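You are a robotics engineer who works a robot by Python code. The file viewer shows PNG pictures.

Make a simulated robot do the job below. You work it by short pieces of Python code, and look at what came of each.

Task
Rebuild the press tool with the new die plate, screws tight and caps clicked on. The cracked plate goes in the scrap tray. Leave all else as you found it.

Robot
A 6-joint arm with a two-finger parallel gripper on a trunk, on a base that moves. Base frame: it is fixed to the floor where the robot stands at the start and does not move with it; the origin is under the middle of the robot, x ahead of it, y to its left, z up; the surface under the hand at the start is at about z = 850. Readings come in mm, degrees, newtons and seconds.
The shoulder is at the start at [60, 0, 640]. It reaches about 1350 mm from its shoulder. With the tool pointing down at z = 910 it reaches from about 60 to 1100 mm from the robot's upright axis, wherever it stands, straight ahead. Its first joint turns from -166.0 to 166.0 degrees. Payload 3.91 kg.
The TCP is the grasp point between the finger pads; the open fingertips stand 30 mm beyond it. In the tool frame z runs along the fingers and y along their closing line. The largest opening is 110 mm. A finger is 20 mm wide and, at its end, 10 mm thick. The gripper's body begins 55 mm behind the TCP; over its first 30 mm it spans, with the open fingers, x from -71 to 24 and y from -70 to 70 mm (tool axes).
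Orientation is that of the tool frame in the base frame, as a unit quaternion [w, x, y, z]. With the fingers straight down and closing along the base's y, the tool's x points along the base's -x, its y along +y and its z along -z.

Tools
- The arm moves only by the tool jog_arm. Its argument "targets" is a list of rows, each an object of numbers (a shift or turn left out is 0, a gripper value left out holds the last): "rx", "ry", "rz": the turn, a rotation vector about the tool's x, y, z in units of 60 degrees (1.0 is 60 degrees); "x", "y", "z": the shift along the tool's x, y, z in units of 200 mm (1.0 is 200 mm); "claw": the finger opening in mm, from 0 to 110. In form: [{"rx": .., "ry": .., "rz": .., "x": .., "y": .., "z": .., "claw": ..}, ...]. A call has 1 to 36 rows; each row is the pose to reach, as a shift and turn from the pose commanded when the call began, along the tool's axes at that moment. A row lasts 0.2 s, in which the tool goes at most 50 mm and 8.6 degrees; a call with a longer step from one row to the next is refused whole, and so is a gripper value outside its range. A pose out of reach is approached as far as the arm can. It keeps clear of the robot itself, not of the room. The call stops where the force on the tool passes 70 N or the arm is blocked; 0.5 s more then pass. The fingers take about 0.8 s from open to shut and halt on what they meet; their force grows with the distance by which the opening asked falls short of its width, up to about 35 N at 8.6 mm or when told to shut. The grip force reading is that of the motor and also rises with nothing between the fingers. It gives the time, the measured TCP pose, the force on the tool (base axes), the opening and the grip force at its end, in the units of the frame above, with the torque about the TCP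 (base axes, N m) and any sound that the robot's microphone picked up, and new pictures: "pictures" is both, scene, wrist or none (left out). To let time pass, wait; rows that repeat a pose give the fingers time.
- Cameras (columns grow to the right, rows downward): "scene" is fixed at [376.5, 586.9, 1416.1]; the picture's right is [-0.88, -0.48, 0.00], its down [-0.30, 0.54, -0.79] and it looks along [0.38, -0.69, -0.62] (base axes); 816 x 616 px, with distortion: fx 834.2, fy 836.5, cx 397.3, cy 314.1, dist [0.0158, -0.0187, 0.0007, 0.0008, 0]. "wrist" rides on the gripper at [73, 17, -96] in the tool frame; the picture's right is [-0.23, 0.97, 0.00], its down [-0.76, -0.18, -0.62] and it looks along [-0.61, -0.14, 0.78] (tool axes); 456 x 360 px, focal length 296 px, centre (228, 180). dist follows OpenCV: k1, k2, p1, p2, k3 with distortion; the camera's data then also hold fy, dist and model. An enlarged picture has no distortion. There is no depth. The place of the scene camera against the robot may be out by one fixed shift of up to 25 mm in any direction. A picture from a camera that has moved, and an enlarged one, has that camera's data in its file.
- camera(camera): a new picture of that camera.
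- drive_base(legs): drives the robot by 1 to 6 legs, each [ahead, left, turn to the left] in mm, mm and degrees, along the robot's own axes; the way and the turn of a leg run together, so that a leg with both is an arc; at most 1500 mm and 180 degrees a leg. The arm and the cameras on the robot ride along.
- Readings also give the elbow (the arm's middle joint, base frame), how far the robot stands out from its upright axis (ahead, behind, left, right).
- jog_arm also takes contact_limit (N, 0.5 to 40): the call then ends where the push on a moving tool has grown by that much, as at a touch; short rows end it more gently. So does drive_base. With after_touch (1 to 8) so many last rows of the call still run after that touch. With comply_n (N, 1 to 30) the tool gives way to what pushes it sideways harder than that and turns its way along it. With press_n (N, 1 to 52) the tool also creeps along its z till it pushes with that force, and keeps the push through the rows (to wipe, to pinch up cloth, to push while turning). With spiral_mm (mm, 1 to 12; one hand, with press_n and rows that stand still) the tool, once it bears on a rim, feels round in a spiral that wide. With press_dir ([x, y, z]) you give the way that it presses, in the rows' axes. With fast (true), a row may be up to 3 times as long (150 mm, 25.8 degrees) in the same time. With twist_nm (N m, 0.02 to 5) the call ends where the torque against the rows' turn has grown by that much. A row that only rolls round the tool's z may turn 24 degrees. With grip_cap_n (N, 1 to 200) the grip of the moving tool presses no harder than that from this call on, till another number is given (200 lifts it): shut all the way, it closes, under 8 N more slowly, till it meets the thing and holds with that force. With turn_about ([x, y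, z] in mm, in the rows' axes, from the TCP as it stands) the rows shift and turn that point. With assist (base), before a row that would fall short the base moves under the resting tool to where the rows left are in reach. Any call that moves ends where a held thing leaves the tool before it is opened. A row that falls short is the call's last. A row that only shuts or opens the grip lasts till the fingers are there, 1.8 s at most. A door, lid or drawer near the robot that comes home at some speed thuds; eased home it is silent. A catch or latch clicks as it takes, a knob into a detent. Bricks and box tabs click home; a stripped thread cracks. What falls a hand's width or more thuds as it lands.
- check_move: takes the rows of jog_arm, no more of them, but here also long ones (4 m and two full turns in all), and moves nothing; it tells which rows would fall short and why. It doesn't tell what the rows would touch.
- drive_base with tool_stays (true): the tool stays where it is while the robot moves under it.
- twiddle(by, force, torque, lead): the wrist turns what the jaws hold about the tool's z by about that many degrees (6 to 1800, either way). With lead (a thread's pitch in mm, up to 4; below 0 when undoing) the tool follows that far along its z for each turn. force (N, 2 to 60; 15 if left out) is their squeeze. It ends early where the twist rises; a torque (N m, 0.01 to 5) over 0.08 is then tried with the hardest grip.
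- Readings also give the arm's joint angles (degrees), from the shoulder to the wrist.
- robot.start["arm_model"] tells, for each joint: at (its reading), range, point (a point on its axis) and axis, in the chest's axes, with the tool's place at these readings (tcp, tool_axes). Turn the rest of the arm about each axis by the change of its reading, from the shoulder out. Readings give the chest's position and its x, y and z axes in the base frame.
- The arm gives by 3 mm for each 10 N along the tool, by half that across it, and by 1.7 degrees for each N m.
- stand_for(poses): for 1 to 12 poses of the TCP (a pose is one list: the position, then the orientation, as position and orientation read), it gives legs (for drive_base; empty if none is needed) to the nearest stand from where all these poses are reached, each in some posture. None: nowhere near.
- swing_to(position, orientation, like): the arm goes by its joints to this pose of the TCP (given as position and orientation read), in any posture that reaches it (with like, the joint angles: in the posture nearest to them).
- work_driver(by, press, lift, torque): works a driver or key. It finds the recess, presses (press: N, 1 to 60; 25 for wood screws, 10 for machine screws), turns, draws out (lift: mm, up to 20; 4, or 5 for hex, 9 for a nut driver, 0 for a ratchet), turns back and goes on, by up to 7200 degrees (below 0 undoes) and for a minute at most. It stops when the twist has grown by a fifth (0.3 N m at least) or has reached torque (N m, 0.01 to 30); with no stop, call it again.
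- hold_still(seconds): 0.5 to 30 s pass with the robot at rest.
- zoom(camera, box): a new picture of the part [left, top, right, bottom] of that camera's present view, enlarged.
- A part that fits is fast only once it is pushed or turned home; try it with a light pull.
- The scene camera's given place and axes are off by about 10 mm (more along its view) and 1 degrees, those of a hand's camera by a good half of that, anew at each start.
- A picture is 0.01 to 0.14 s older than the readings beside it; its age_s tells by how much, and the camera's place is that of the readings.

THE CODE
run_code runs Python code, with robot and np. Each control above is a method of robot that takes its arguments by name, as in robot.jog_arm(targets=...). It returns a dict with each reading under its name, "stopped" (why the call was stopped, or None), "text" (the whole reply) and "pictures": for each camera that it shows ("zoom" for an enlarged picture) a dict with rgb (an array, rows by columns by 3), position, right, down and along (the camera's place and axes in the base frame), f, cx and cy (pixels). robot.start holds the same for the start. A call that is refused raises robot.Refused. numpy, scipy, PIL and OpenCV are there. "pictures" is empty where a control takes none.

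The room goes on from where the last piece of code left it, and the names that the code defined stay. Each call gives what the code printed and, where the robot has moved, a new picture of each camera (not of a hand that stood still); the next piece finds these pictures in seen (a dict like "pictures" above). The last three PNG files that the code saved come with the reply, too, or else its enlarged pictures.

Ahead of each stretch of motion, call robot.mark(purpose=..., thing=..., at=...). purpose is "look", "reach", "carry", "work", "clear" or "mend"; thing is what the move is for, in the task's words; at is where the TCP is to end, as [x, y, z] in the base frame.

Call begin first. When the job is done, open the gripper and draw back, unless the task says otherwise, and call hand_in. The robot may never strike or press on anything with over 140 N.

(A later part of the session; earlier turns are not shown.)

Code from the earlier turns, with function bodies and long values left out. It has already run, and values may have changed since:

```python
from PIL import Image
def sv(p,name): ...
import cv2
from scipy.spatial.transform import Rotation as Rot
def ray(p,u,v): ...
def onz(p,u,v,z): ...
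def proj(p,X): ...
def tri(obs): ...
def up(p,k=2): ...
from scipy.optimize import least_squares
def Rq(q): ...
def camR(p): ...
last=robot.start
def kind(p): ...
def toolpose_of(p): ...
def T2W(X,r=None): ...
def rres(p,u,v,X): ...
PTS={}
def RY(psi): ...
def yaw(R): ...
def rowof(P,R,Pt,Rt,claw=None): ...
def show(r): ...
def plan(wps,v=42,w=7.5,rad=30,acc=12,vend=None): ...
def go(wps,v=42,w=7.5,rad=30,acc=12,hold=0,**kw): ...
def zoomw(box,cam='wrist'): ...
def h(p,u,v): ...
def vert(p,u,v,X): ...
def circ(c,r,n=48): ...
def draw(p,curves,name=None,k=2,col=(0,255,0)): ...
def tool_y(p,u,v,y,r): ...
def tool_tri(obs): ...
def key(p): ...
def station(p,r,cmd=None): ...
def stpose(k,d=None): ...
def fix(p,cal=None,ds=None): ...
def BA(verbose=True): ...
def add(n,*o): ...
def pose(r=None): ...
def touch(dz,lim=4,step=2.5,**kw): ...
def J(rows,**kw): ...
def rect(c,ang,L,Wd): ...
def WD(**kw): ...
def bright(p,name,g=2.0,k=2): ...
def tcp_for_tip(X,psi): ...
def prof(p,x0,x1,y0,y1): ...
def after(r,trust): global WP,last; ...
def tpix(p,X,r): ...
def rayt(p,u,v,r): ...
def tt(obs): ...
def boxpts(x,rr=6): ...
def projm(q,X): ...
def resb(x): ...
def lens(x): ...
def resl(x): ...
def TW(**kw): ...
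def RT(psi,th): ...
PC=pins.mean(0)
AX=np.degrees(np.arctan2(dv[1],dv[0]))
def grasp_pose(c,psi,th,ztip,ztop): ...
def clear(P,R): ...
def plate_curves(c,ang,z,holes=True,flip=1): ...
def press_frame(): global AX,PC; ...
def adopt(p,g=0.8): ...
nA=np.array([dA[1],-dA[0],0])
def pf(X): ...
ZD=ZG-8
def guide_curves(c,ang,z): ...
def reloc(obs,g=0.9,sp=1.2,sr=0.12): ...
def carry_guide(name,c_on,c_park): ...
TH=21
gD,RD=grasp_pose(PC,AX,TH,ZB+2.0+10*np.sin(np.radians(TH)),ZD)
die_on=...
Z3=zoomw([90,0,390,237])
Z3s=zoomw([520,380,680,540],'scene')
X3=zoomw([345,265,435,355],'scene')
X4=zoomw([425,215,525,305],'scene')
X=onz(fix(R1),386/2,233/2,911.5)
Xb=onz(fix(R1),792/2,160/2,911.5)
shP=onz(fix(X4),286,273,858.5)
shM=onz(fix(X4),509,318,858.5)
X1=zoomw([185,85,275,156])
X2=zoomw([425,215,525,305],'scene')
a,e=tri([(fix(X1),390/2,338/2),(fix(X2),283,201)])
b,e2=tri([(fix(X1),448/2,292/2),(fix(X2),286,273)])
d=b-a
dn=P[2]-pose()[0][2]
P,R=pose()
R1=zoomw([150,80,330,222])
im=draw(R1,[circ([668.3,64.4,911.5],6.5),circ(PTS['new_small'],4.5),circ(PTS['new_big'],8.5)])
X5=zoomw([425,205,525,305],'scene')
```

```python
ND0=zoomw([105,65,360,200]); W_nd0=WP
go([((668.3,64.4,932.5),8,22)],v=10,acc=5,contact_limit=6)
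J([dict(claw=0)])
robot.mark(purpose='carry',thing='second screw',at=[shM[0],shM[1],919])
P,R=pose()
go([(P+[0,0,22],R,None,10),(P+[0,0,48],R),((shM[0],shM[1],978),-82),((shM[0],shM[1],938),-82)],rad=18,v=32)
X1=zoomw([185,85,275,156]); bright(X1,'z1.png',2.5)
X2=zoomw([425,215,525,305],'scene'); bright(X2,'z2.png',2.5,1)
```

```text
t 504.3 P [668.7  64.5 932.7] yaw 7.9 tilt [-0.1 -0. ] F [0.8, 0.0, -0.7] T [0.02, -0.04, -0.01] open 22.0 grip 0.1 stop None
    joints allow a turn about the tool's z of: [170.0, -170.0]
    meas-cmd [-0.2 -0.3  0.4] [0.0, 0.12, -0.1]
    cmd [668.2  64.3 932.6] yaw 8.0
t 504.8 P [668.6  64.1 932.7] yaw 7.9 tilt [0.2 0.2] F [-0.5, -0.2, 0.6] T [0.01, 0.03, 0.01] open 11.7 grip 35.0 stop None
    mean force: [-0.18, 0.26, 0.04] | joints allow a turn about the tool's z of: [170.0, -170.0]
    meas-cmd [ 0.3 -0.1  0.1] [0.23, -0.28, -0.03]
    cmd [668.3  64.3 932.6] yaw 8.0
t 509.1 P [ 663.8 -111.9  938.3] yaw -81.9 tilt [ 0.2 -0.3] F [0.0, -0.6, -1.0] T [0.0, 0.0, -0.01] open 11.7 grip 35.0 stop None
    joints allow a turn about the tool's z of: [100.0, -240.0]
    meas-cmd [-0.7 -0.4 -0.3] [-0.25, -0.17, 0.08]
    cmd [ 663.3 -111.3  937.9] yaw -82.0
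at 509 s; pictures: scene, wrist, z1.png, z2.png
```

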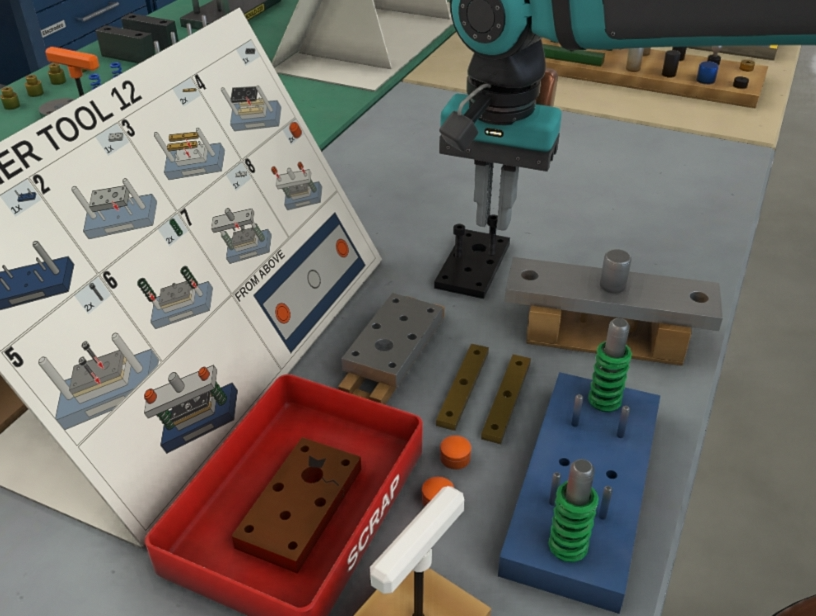

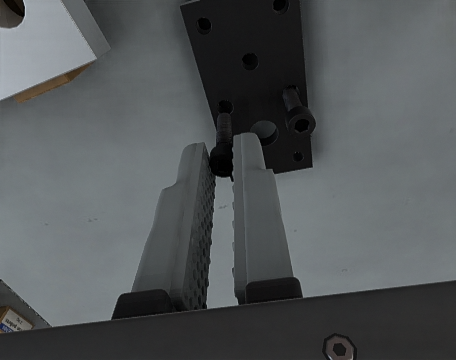

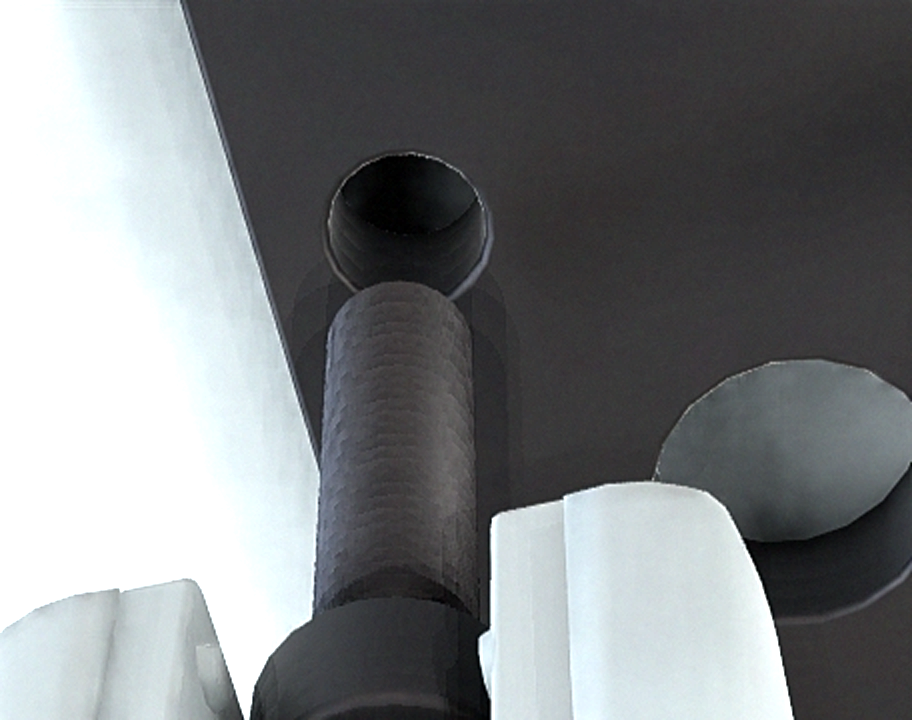

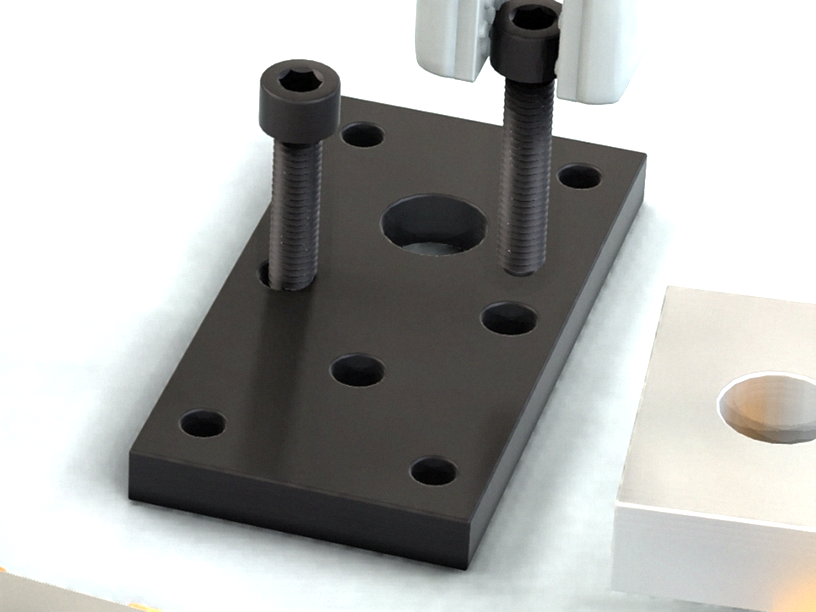

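```python
P,R=stpose(key(X1)); zt=P[2]-67.4
a=onz(fix(X1),400/2,346/2,zt); b=onz(fix(X1),409/2,229/2,858.5); a2=onz(fix(X2),521,260,zt); b2=onz(fix(X2),509,318,858.5); print(b-a,b2-a2)
d=0.65*(b-a)+0.35*(b2-a2); P,R=pose()
r=J([rowof(P,R,P+[d[0],d[1],-z],R) for z in (2,5,8,11,14,17,20,23,26)],contact_limit=3)
dn=P[2]-pose()[0][2]; print('went down',dn)
NH=np.array([PTS[k] for k in ('new_c--','new_c+-','new_c++','new_c-+')]); NC=NH.mean(0); dv=NH[2]+NH[3]-NH[0]-NH[1]; NA=np.degrees(np.arctan2(dv[1],dv[0])); print(NC,NA)
gN,RN=grasp_pose(NC,NA-180,TH,NC[2]-16+2.0+10*np.sin(np.radians(TH)),NC[2]); print(gN)
if dn>17:
    robot.mark(purpose='clear',thing='second screw',at=list(pose()[0]+[0,0,40]))
    J([dict(claw=24)])
    robot.mark(purpose='reach',thing='new die plate',at=list(gN))
    P,R=pose()
    go([(P+[0,0,50],R),(P+[4,45,55],RT(-83,5),72),(gN+[0,0,55],RN),(gN+[0,0,24],RN)],rad=25,v=34)
    ND1=zoomw([90,0,390,237]); im=draw(ND1,plate_curves(NC,NA,NC[2])); Image.fromarray(np.clip(im*1.1,0,255).astype(np.uint8)).save('z1.png')
```

```text
[  0.4   1.4 -12. ] [  1.5  -0.3 -12. ]
t 511.4 P [ 663.6 -110.9  919.3] yaw -81.9 tilt [ 0.3 -0.3] F [0.7, 0.3, 1.3] T [0.01, -0.02, -0.01] open 11.7 grip 34.7 stop stopped in row 9: the force on the tool changed by as much as was asked; the commanded pose now lies on the row's line, as far along as the tool got
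    joints allow a turn about the tool's z of: [100.0, -240.0]
    cmd [ 664.1 -110.5  918.9] yaw -82.0
went down 18.9991076963189
[687.1  65.6 879.5] 93.45835663626316
[686.6  73.1 897.1]
t 512.2 P [ 663.8 -111.3  918.8] yaw -81.9 tilt [ 0.3 -0.3] F [1.0, 0.3, 0.3] T [0.01, -0.02, 0.0] open 23.9 grip 0.0 stop None
    mean force: [0.28, -0.16, 0.58] | joints allow a turn about the tool's z of: [100.0, -240.0]
    meas-cmd [ 0.2 -1.  -0.5] [-0.19, -0.21, 0.05]
    cmd [ 664.2 -110.8  918.7] yaw -82.0
t 514.8 P [687.2  73.5 921.6] yaw -86.7 tilt [  1.3 -20.4] F [-0.4, 0.0, -1.0] T [0.01, -0.01, -0.03] open 71.7 grip 0.0 stop None
    joints allow a turn about the tool's z of: [60.0, -270.0]
    meas-cmd [0.1 0.9 0.1] [0.09, -0.15, -0.13]
    cmd [686.7  73.4 921.1] yaw -86.6
at 515 s; pictures: scene, wrist, z1.png
```

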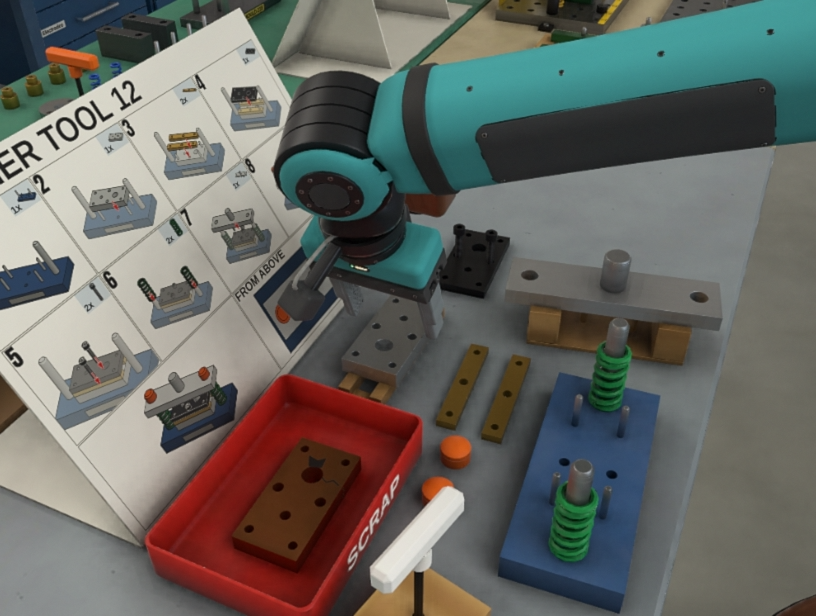

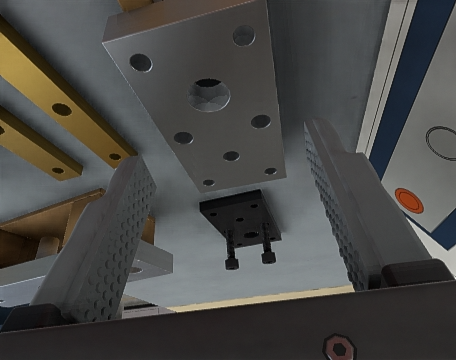

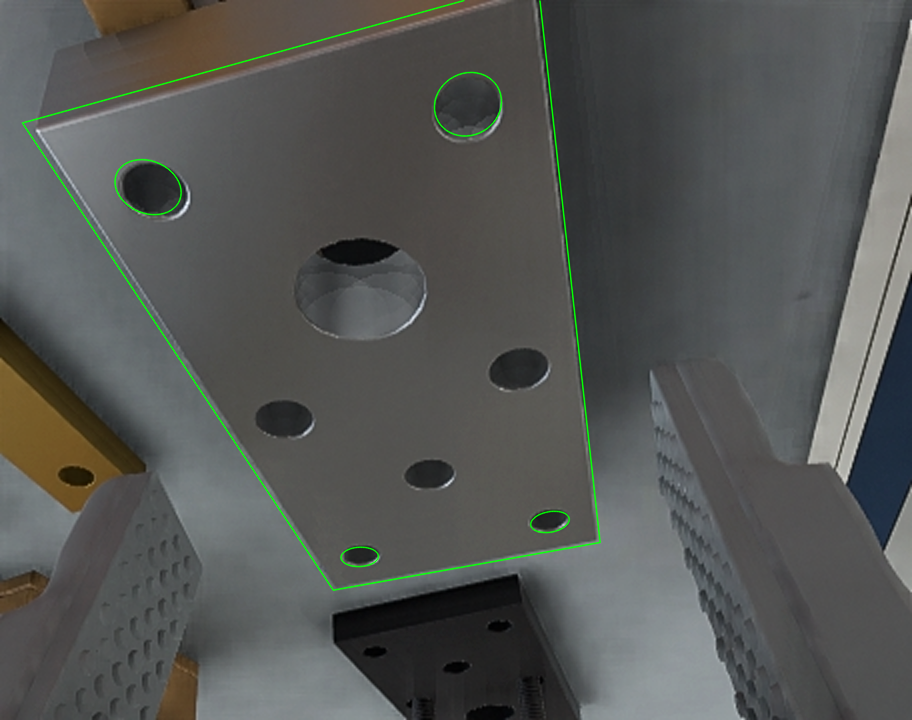

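```python
reloc([(*h(ND1,152.5,190),'new_c-+'),(*h(ND1,468,107),'new_c++'),(*h(ND1,360,555),'new_c--'),(*h(ND1,550,520),'new_c+-')])
P,R=pose()
r=J([rowof(P,R,gN+[0,0,z],RN,68) for z in (21,16,11,7,4,1.5,0)],contact_limit=4)
if r['stopped'] is None:
    J([dict(claw=0)])
    new_on=pose()
    robot.mark(purpose='carry',thing='new die plate',at=list(die_on[0]))
    P,R=pose()
    r=J([rowof(P,R,P+[0,0,z],R) for z in (2,5,10,17)])
    ND2=zoomw([90,0,390,237]); bright(ND2,'z1.png',1.2)
```

```text
reloc [-0.11, 0.65, 0.65, -0.02, -0.01, -0.02] res mm [-0.06, -0.12, 0.05, 0.02, 0.03, 0.03, -0.04, 0.06]
t 516.6 P [688.2  72.6 897.6] yaw -86.7 tilt [  1.3 -20.4] F [-0.5, -0.9, 0.4] T [-0.02, 0.0, 0.02] open 67.7 grip 0.0 stop None
    joints allow a turn about the tool's z of: [60.0, -270.0]
    meas-cmd [ 0.3 -0.5 -0.4] [0.09, -0.09, -0.13]
    cmd [686.7  73.  897. ] yaw -86.6
t 517.5 P [688.2  72.5 897.9] yaw -86.6 tilt [  1.2 -20.7] F [-0.5, 0.3, 1.7] T [0.02, -0.02, 0.01] open 56.0 grip 35.1 stop None
    mean force: [0.41, 0.16, 0.14] | joints allow a turn about the tool's z of: [60.0, -270.0]
    meas-cmd [ 0.2 -0.4  0. ] [-0.07, 0.02, -0.06]
    cmd [686.8  72.9 897. ] yaw -86.6
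t 518.8 P [686.5  73.3 913.6] yaw -86.7 tilt [  1.1 -20.4] F [-0.2, 0.2, -6.2] T [0.12, -0.03, 0.0] open 56.0 grip 35.3 stop None
    joints allow a turn about the tool's z of: [60.0, -270.0]
    meas-cmd [-0.8  0.1 -0.2] [0.14, 0.14, -0.11]
    cmd [686.6  72.9 913.9] yaw -86.6
at 519 s; pictures: scene, wrist, z1.png
```

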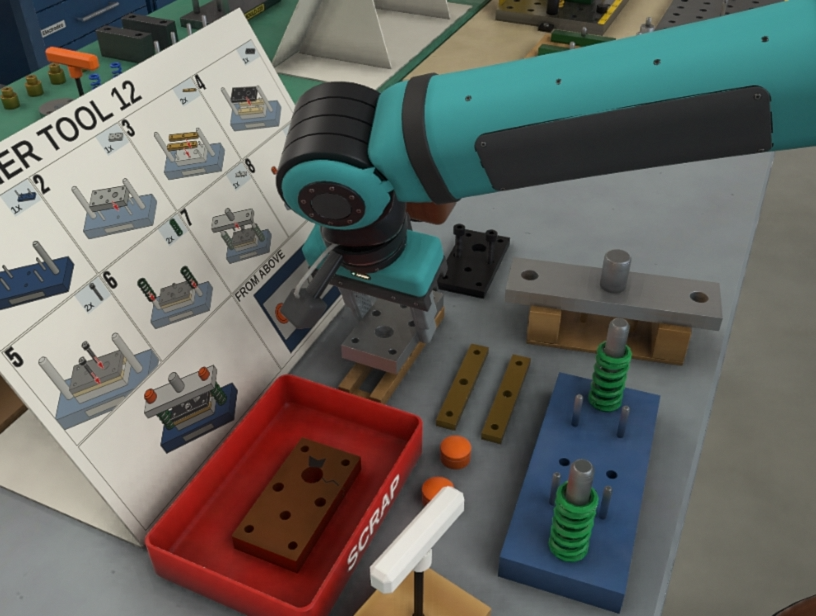

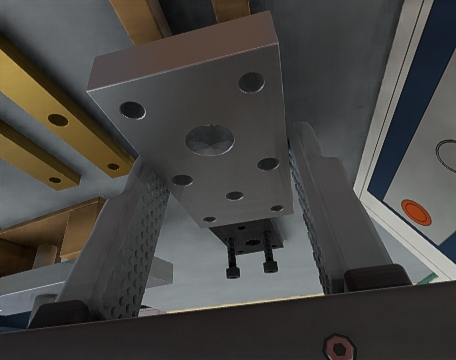

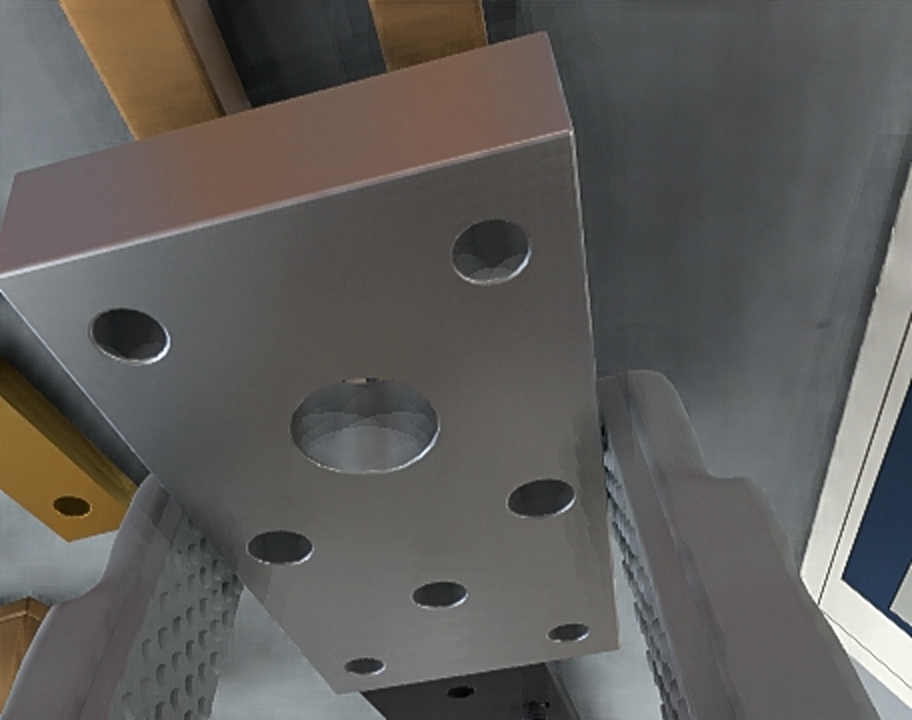

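```python
def go2(wps,**kw):
    """like go, but split over two calls when it is longer than 36 rows"""
    rows=plan(wps,**kw); print('rows',len(rows))
    if len(rows)<=36: return J(rows)
    P,R=pose(); wp=[(P+R@np.array([w[k] for k in 'xyz'])*200, R@Rot.from_rotvec(np.radians([60*w[k] for k in ('rx','ry','rz')])).as_matrix(),w.get('claw')) for w in rows]
    n=len(rows)-12 if len(rows)<=48 else 36
    r=J(rows[:n])
    if r['stopped']: return r
    P,R=pose(); return J([rowof(P,R,a,b,c) for a,b,c in wp[n:]])
D0,RD0=die_on
wps=[((684,76,965),RT(-75,TH)),((625,115,985),RT(15,TH)),(D0+nA*88+[0,0,66],RD),(D0+[0,0,60],RD),(D0+[0,0,38],RD)]
print(robot.check_move(targets=plan(wps,v=36,w=8.3,rad=20,acc=14)[:36])['text'])
go2(wps,v=36,w=8.3,rad=20,acc=14)
Z4=zoomw([90,0,390,237]); bright(Z4,'z1.png',1.4)
Z4s=zoomw([520,380,680,540],'scene'); bright(Z4s,'z2.png',1.5,1)
```

```text
would fall short: row 24, 25, 26, 27, 28 (row 24: joint 6 at its end (1 is at the shoulder); short by 5.0 mm and 106.0 degrees; another posture of the arm reaches the last pose; with assist the robot looks for a place from which the rows are in reach)
rows 28
t 520.9 P [665.9  88.8 971.7] yaw -43.7 tilt [ 14.7 -14.6] F [0.6, -0.2, 0.7] T [-0.04, 0.04, 0.0] open 0.0 grip 26.7 stop stopped in row 9: the held thing left the tool; the commanded pose is now the measured one
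    joints allow a turn about the tool's z of: [100.0, -230.0]
    cmd [665.3  88.4 971. ] yaw -43.7
at 521 s; pictures: scene, wrist, z1.png, z2.png
```

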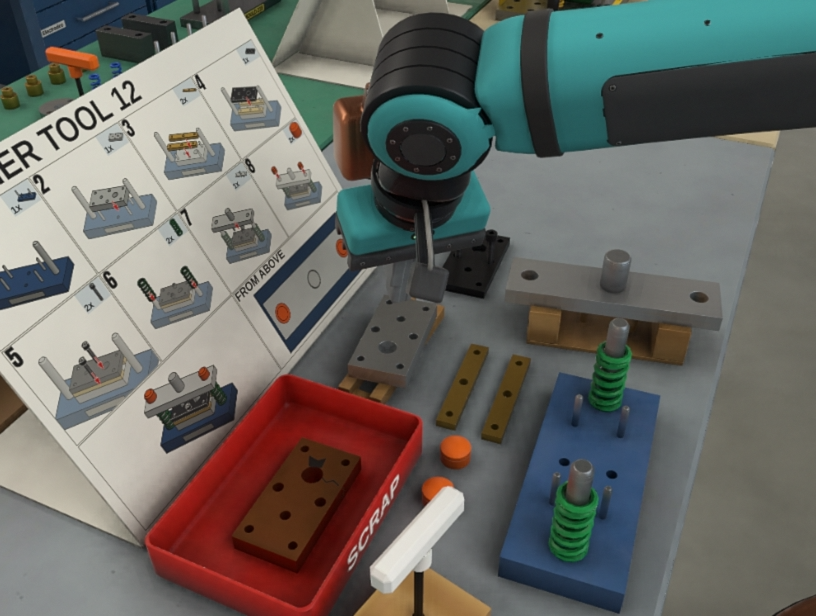

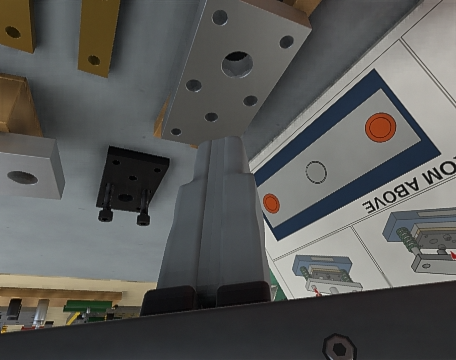

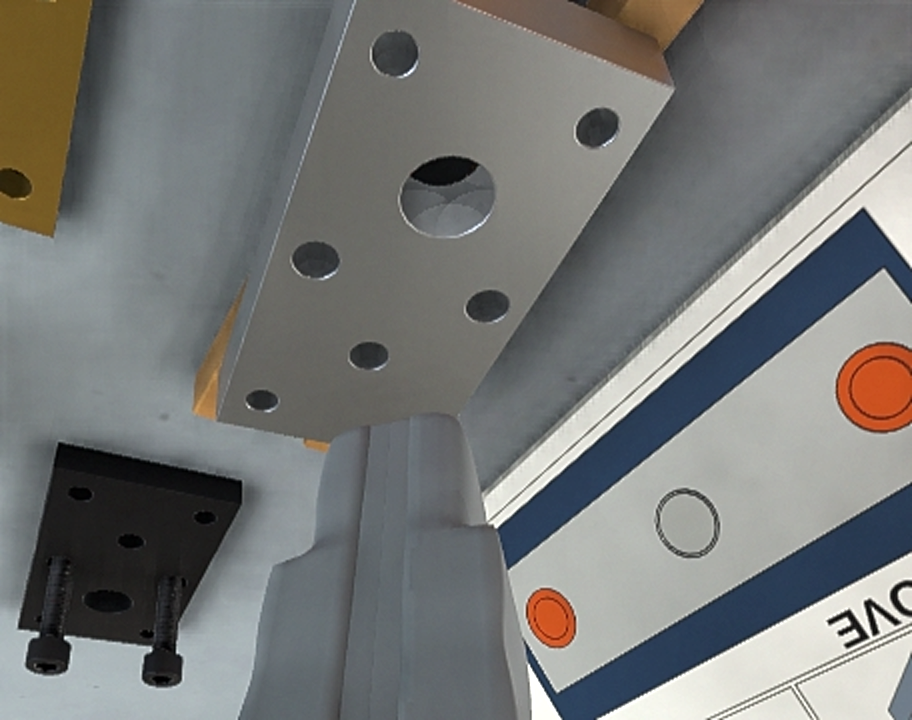

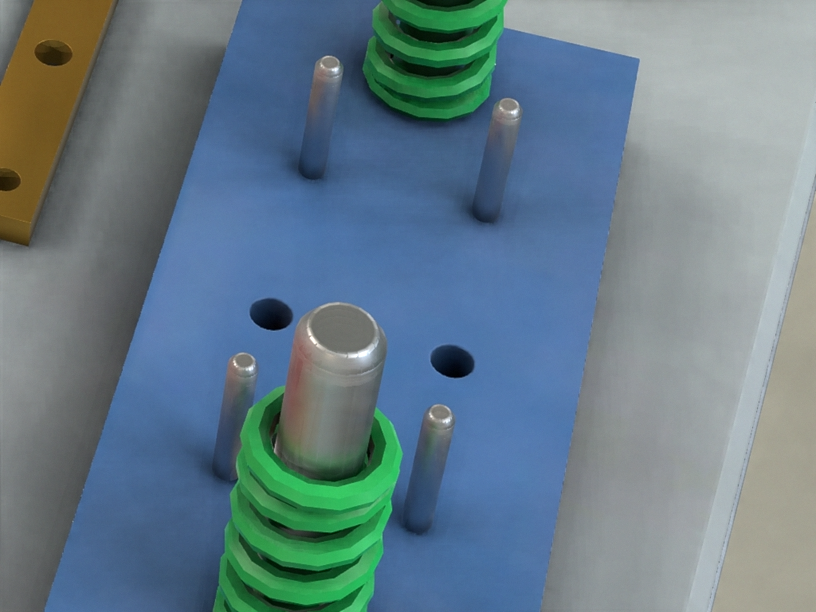

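```python
print(last['text'])
Sn=zoomw([325,280,465,405],'scene'); bright(Sn,'z1.png',1.3,1)
def fitplate(obs,z):
    """obs: (pic,u,v,(along,across)); returns centre, angle"""
    W=np.array([onz(fix(p),u,v,z)[:2] for p,u,v,m in obs]); M=np.array([[m[0],-m[1]] for p,u,v,m in obs],float)
    a=M-M.mean(0); b=W-W.mean(0); ang=np.arctan2((a[:,0]*b[:,1]-a[:,1]*b[:,0]).sum(),(a*b).sum())
    Rm=np.array([[np.cos(ang),-np.sin(ang)],[np.sin(ang),np.cos(ang)]]); c=W.mean(0)-Rm@M.mean(0)
    print('fit',c,round(np.degrees(ang),2),'scale %.4f'%(np.linalg.norm(b)/np.linalg.norm(a)),'res',np.round(np.linalg.norm(b-a@Rm.T,axis=1),2).tolist())
    return np.array([*c,z]),np.degrees(ang)
NC2,NA2=fitplate([(*h(Z4,394,53),(44,-19)),(*h(Z4,597,128),(44,19)),(*h(Z4,447,196),(22,0)),(*h(Z4,316,260),(0,-19)),(*h(Z4,487,306),(0,19)),(*h(Z4,369,356),(-22,0)),(*h(Z4,262,400),(-44,-19))],879.5)
print(NC,NA)
```

```text
time_s: 520.9
position: [665.9, 88.8, 971.7]
orientation: [0.169, 0.365, 0.913, -0.072]
ft_force: [0.6, -0.2, 0.7]
wrist_torque: [-0.04, 0.04, 0.0]
opening: 0.0
grasp_force: 26.7
joint angles: [-14.4, -2.3, 0.0, 104.4, -19.5, 67.8, 63.9]
elbow: [82.0, 7.8, 1232.5]
joints allow a turn about the tool's z of: [100.0, -230.0]
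robot x, y, heading: [-0.2, -3.5, -0.2]
stands out: [751.0, 305.0, 305.0, 305.0]
chest position: [62.0, 0.4, 640.3]
chest axes: [[1.0, 0.0, -0.0033], [0.0, 1.0, -0.0005], [0.0033, 0.0005, 1.0]]
fit [686.5  65.2] 101.21 scale 0.9991 res [0.02, 0.22, 0.35, 0.15, 0.12, 0.16, 0.08]
[687.1  65.6 879.5] 93.45835663626316
at 521 s; pictures: z1.png
```

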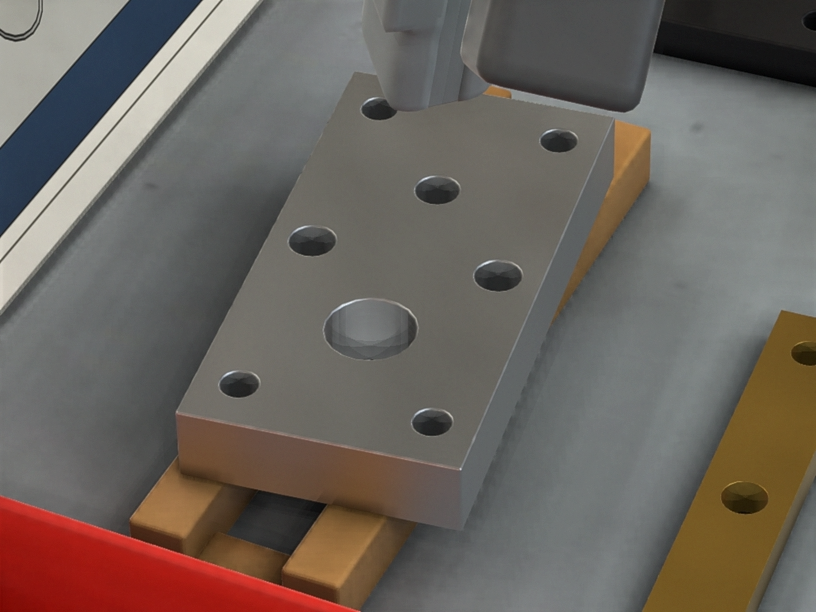

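```python
NC2s,NA2s=fitplate([(Sn,238,384,(44,19)),(Sn,432,422,(44,-19)),(Sn,370,328,(22,0)),(Sn,312,240,(0,19)),(Sn,497,275,(0,-19)),(Sn,437,189,(-22,0)),(Sn,558,140,(-44,-19))],879.5)
NC2=(NC2+NC2s)/2; NA2=(NA2+NA2s)/2
gN,RN=grasp_pose(NC2,NA2-180,TH,879.5-16+1.5+10*np.sin(np.radians(TH)),879.5); print(gN)
robot.mark(purpose='mend',thing='new die plate',at=list(gN))
go([(gN+[-3,2,50],RT(NA2-180+4,TH),72),(gN+[0,0,22],RN)],v=24,acc=8,rad=15)
ND1=zoomw([90,0,390,237]); im=draw(ND1,plate_curves(NC2,NA2,879.5)); Image.fromarray(np.clip(im*1.1,0,255).astype(np.uint8)).save('z1.png')
```

```text
fit [686.   67.2] 101.61 scale 1.0017 res [0.13, 0.24, 0.1, 0.19, 0.16, 0.18, 0.08]
[684.8  73.6 896.6]
t 523.0 P [685.4  74.5 917.8] yaw -78.5 tilt [  4.1 -20.1] F [0.0, -0.4, 0.7] T [0.01, -0.01, 0.01] open 72.1 grip 0.1 stop None
    joints allow a turn about the tool's z of: [70.0, -270.0]
    meas-cmd [ 0.2  1.4 -1.1] [-0.02, -0.11, 0.11]
    cmd [684.8  74.1 918.3] yaw -78.6
at 523 s; pictures: scene, wrist, z1.png
```

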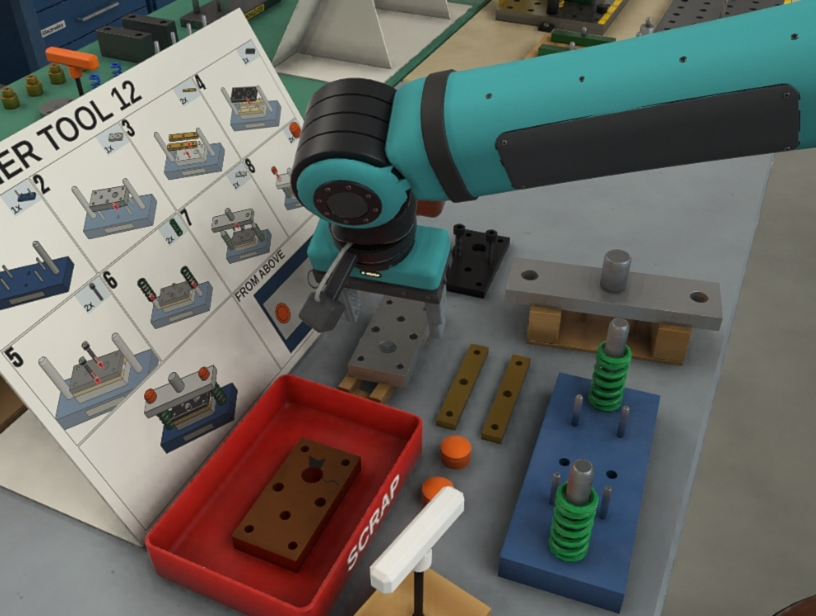

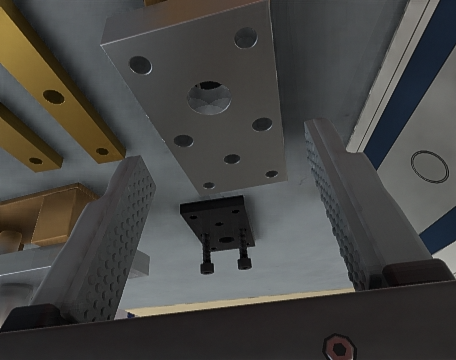

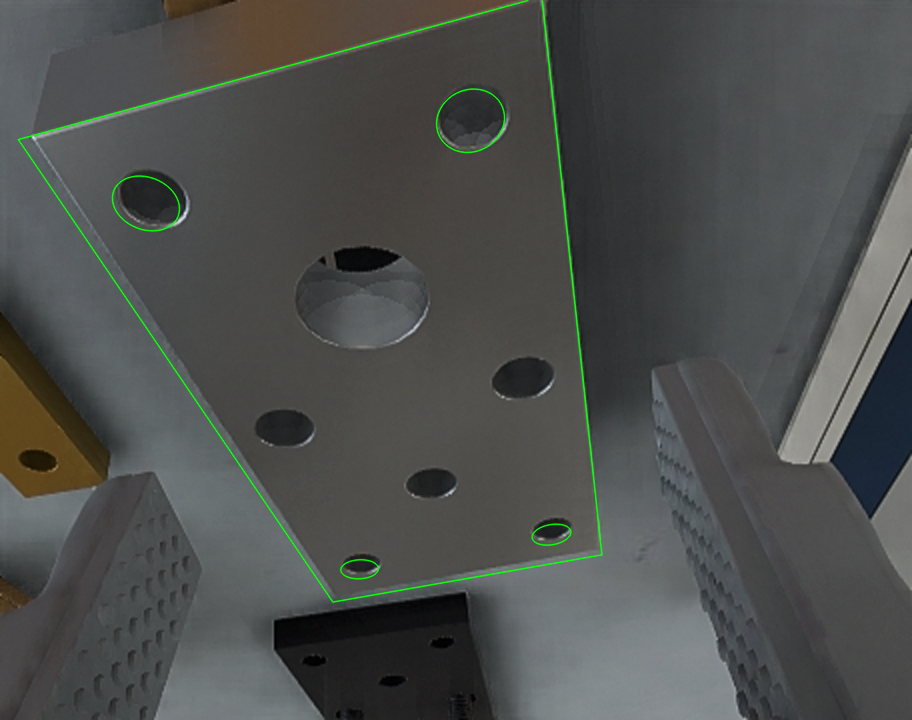

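```python
def platept(c,ang,al,ac,z=None):
    d=np.array([np.cos(np.radians(ang)),np.sin(np.radians(ang)),0]); n=np.array([d[1],-d[0],0]); X=np.array(c,float)+al*d+ac*n
    if z is not None: X[2]=z
    return X
reloc([(*h(ND1,153,199),platept(NC2,NA2,44,-19)),(*h(ND1,473,119),platept(NC2,NA2,44,19)),(*h(ND1,361,565),platept(NC2,NA2,-44,-19)),(*h(ND1,552,530),platept(NC2,NA2,-44,19))])
P,R=pose()
r=J([rowof(P,R,gN+[0,0,z],RN,68) for z in (19,14,10,6,3,1,-0.3)],contact_limit=4)
J([dict(claw=0)],grip_cap_n=200)
new_on=pose(); T1=zoomw([190,50,310,145])
P,R=pose()
r=J([rowof(P,R,P-[0,0,z],R) for z in (1.5,3,4.5,4.5,4.5)])
T2=zoomw([190,50,310,145])
def shift(a,b):
    A=cv2.cvtColor(np.asarray(a['rgb']),cv2.COLOR_RGB2GRAY).astype(np.float32); B=cv2.cvtColor(np.asarray(b['rgb']),cv2.COLOR_RGB2GRAY).astype(np.float32)
    return cv2.phaseCorrelate(A,B,cv2.createHanningWindow(A.shape[::-1],cv2.CV_32F))
print(shift(T1,T2)); Image.fromarray(np.hstack([T1['rgb'],T2['rgb']])).save('z1.png')
```

```text
reloc [-0.46, 0.39, 1.15, 0.0, 0.01, 0.04] res mm [-0.14, 0.09, 0.04, -0.09, 0.06, -0.04, 0.03, 0.06]
t 525.0 P [683.9  74.5 896.2] yaw -78.5 tilt [  4.1 -20.1] F [1.2, 0.2, -0.6] T [-0.03, 0.01, 0.01] open 68.5 grip 0.1 stop None
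    joints allow a turn about the tool's z of: [70.0, -270.0]
    meas-cmd [-0.8  0.4 -0.4] [0.01, -0.03, 0.1]
    cmd [684.5  73.7 896.2] yaw -78.6
t 525.9 P [683.9  74.4 896.1] yaw -78.5 tilt [  4. -20.] F [1.4, 0.1, 0.1] T [0.03, -0.03, -0.01] open 55.9 grip 34.9 stop None
    mean force: [-0.23, 0.1, 0.55] | joints allow a turn about the tool's z of: [70.0, -270.0]
    meas-cmd [-0.5  0.2 -0.4] [0.04, 0.06, 0.06]
    cmd [684.4  73.8 896.1] yaw -78.5
t 527.0 P [683.9  74.4 896.1] yaw -78.5 tilt [  4. -20.] F [-0.6, -1.7, 11.4] T [-0.01, 0.03, 0.01] open 55.9 grip 34.7 stop None
    mean force: [0.5, -1.69, 10.31] | joints allow a turn about the tool's z of: [70.0, -270.0]
    meas-cmd [-0.4  0.1  4.2] [0.03, 0.01, 0.04]
    cmd [684.4  73.8 891.6] yaw -78.5
((0.00942515347526296, 0.0003728532515765437), 1.0257241743582266)
at 527 s; pictures: scene, wrist, z1.png
```

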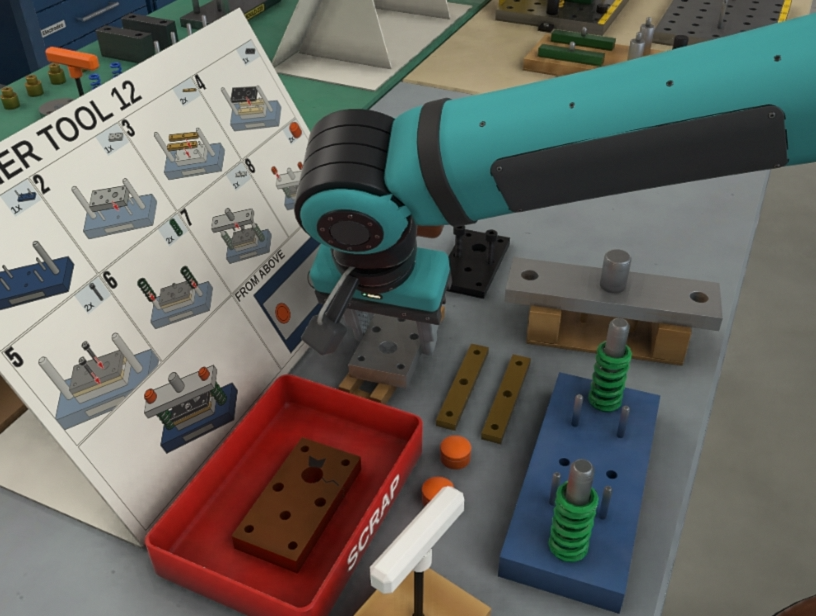

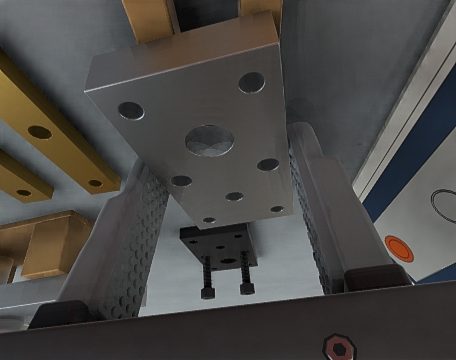

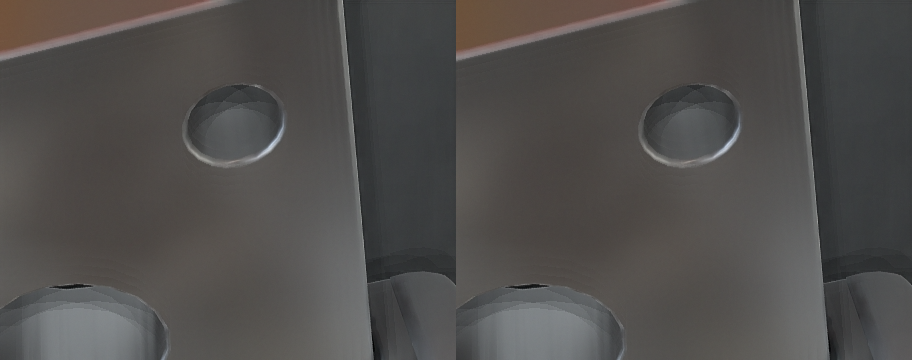

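```python
robot.mark(purpose='carry',thing='new die plate',at=list(die_on[0]))
go([(new_on[0]+[0,0,46],None)],v=8,acc=3)
T3=zoomw([190,50,310,145]); print(shift(T1,T3)); Image.fromarray(np.hstack([T1['rgb'],T3['rgb']])).save('z1.png')
```

```text
t 529.0 P [684.7  73.7 942.7] yaw -78.6 tilt [  3.9 -20.1] F [0.4, -0.1, -7.2] T [0.04, 0.0, 0.0] open 55.9 grip 35.0 stop None
    joints allow a turn about the tool's z of: [70.0, -270.0]
    meas-cmd [-0.3  0.5  0.2] [0.02, 0.07, -0.02]
    cmd [684.3  74.  942.1] yaw -78.5
((0.12249448326804213, -0.14591169683109229), 0.9453024714081376)
at 529 s; pictures: scene, wrist, z1.png
```

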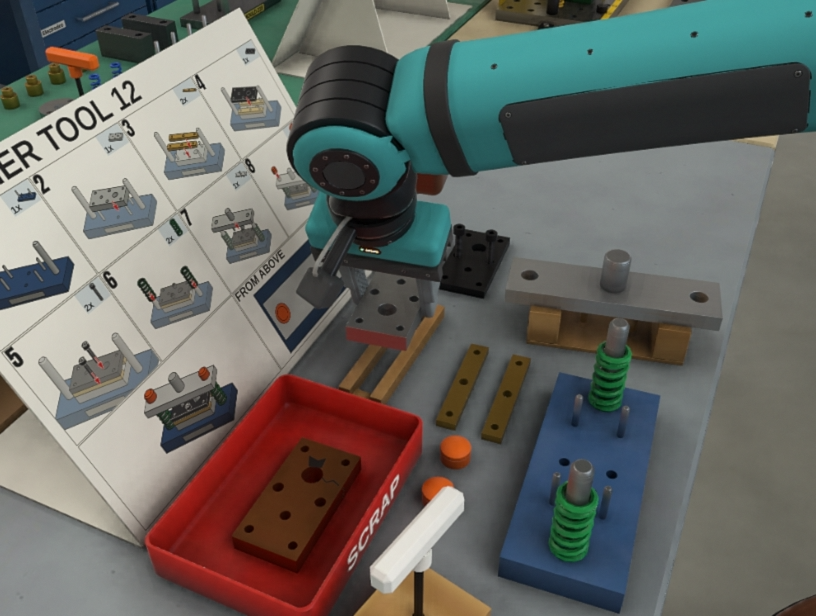

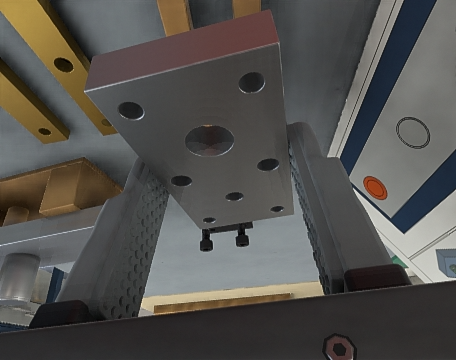

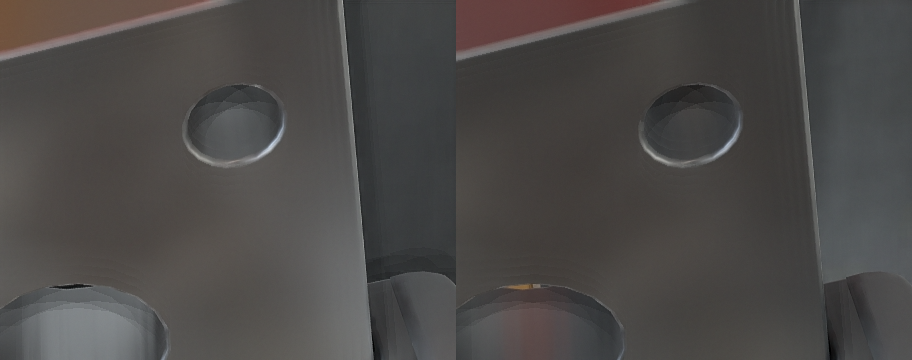

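```python
wps=[((635,108,943),RT(12,TH)),(D0+nA*95+[0,0,46],RD)]
rows=plan(wps,v=24,w=6.3,rad=20,acc=5); print(len(rows),robot.check_move(targets=rows)['text'])
r=J(rows)
T3=zoomw([190,50,310,145]); print(shift(T1,T3))
if r['stopped'] is None and r['opening']>54:
    go([(D0+nA*55+[0,0,50],RD),(D0+[0,0,50],RD),(D0+[0,0,37.3],RD)],v=18,acc=5,rad=8)
    Z4=zoomw([90,0,390,237]); bright(Z4,'z1.png',1.4)
    Z4s=zoomw([520,380,680,540],'scene'); bright(Z4s,'z2.png',1.5,1)
```

```text
33 every row is in reach
t 536.1 P [564.6 144.1 954.6] yaw 98.1 tilt [-2.8 20.2] F [-0.9, 0.4, -6.9] T [-0.04, -0.01, 0.0] open 55.9 grip 34.9 stop None
    joints allow a turn about the tool's z of: [260.0, -70.0]
    meas-cmd [-0.6  0.2  0.7] [-0.23, -0.1, 0.06]
    cmd [564.8 144.1 954.2] yaw 98.1
((0.39199201011669516, -1.2222763329323527), 0.9350291481724492)
t 538.3 P [471.4 130.5 945. ] yaw 98.0 tilt [-2.9 20.3] F [-0.9, 0.7, -6.7] T [-0.04, -0.05, -0.01] open 55.9 grip 34.8 stop None
    joints allow a turn about the tool's z of: [260.0, -70.0]
    meas-cmd [ 0.4 -0.1 -0.5] [-0.01, 0.1, -0.01]
    cmd [471.  130.7 945.1] yaw 98.0
at 538 s; pictures: scene, wrist, z1.png, z2.png
```

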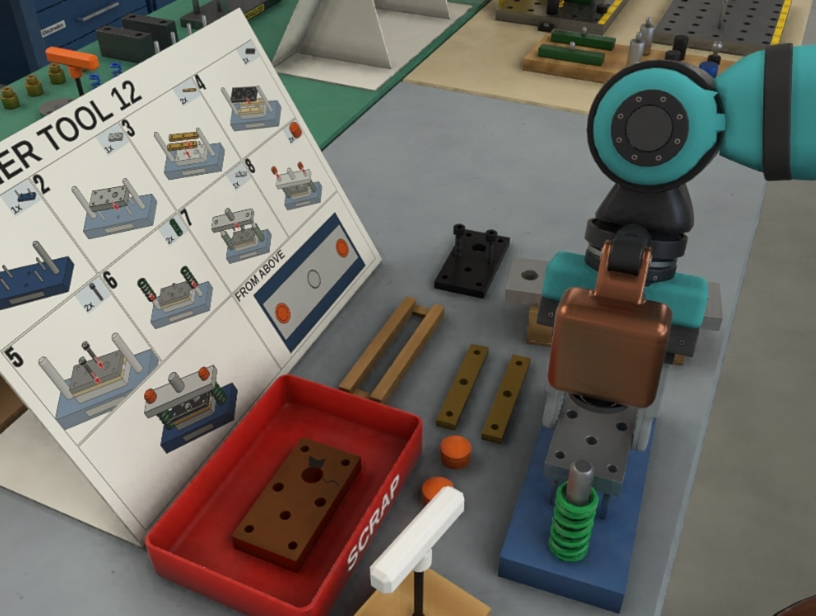

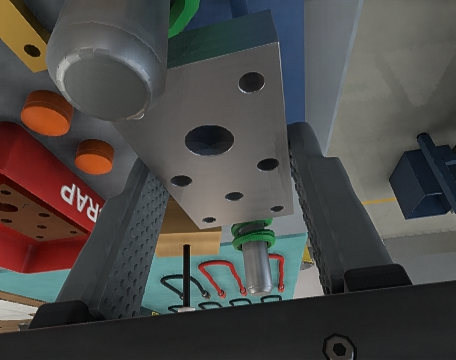

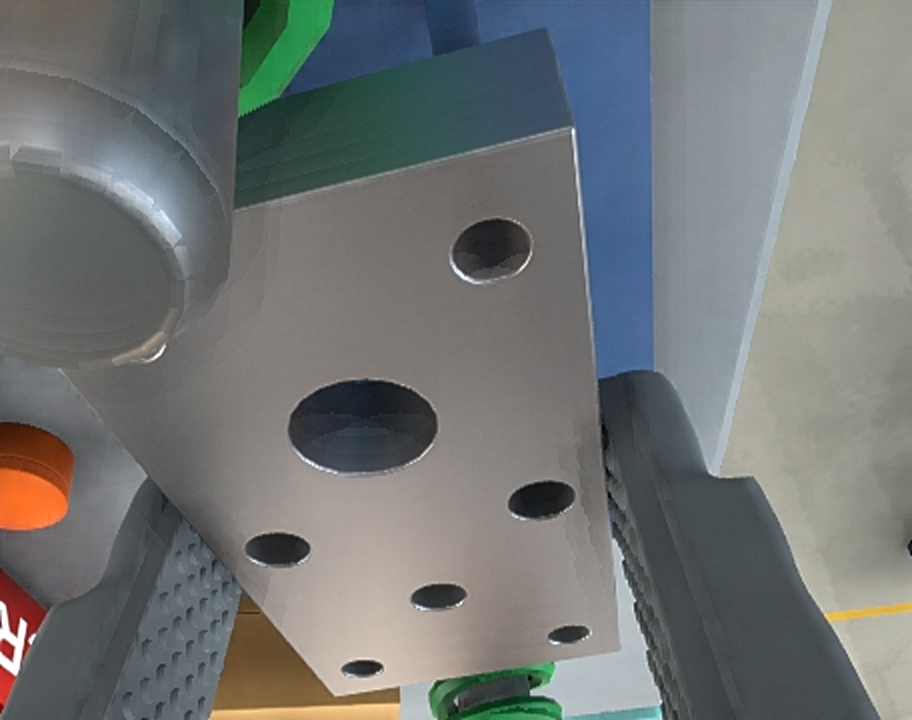

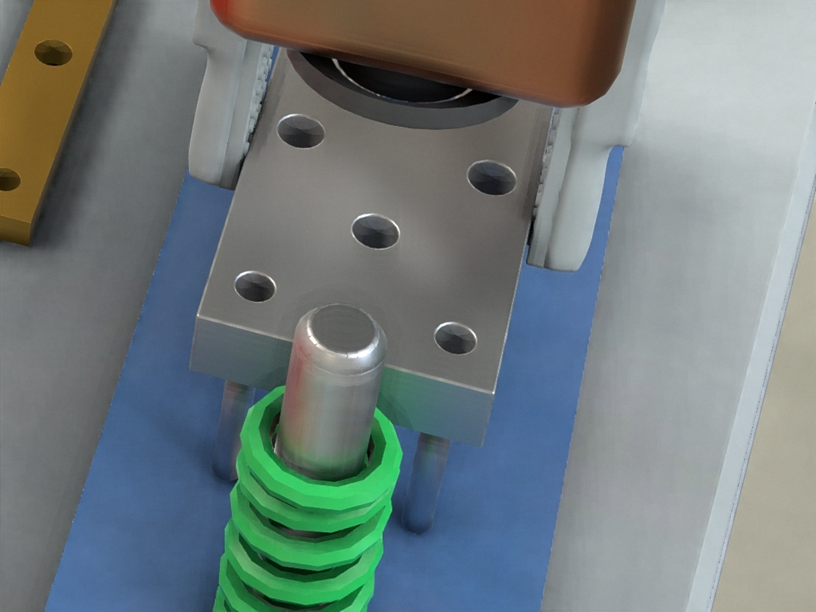

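```python
PF=zoomw([35,25,175,135]); bright(PF,'z1.png',1.3)
PN=zoomw([220,235,296,295]); bright(PN,'z2.png',1.3)
def fitheld(obs,static=(),z0=None,c0=None,ang0=None,verbose=True):
    """obs: (pic,u,v,(along,across,dz)); static: (pic,u,v,world). Fits station error and part pose."""
    ks=[key(p) for p,*_ in list(obs)+list(static) if kind(p)=='wrist']; k=ks[0]
    c0=PC if c0 is None else c0; ang0=AX if ang0 is None else ang0
    def part(x,m):
        Rm=Rot.from_rotvec(np.radians([x[3],x[4],0])).as_matrix()@Rot.from_euler('z',ang0+x[5],degrees=True).as_matrix()
        return np.array([c0[0],c0[1],z0])+x[:3]+Rm@np.array([m[0],-m[1],m[2] if len(m)>2 else 0])
    def res(x):
        d=x[6:]; o=[d[:3]/0.8,d[3:]/0.1,x[3:5]/1.5]
        for p,u,v,m in obs: o.append(rres(fix(p,None,{k:d}),u,v,part(x,m))[0]/0.25)
        for p,u,v,X in static: o.append(rres(fix(p,None,{k:d}),u,v,PTS[X] if isinstance(X,str) else np.array(X))[0]/0.25)
        return np.concatenate(o)
    s=least_squares(res,np.zeros(12)); x=s.x; sd=np.sqrt(np.diag(np.linalg.inv(s.jac.T@s.jac)))
    if verbose: print('part off',np.round(x[:3],2).tolist(),'tilt',np.round(x[3:5],2).tolist(),'yaw',round(x[5],2),'sd',np.round(sd[:6],2).tolist(),'station',np.round(x[6:],2).tolist(),'maxres',round(np.abs(s.fun[8:]).max()*0.25,2))
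    return x
M=[(-44,-19),(-22,0),(0,-19),(0,19),(22,0),(44,-19),(44,19)]
MS=[(0,19),(0,-19),(22,0),(44,19),(44,-19)]
old=[(*h(Z3,u,v),m) for (u,v),m in zip([(490,250),(364,424),(541,498),(280,546),(439,593),(568,632),(363,665)],M)]+[(Z3s,u,v,m) for (u,v),m in zip([(302,138),(493,185),(377,239),(257,294),(457,345)],MS)]
new=[(*h(Z4,u,v),m) for (u,v),m in zip([(491,251),(363,426),(541,499),(278,549),(439,596),(568,634),(362,668)],M)]+[(Z4s,u,v,m) for (u,v),m in zip([(301,131),(492,177),(375,231),(255,286),(456,338)],MS)]
fitheld(old,z0=ZD+37.5); x=fitheld(new,z0=ZD+37.5)
```

```text
part off [-0.66, 0.5, -0.88] tilt [0.25, 0.13] yaw -0.02 sd [0.17, 0.56, 0.57, 0.26, 0.33, 0.16] station [-0.29, -0.22, -0.08, -0.0, -0.0, 0.01] maxres 0.25
part off [0.04, -0.49, -0.01] tilt [0.15, 0.02] yaw -0.05 sd [0.17, 0.56, 0.57, 0.26, 0.33, 0.16] station [0.22, -0.29, 0.21, -0.0, 0.0, 0.01] maxres 0.28
at 538 s; pictures: z1.png, z2.png
```

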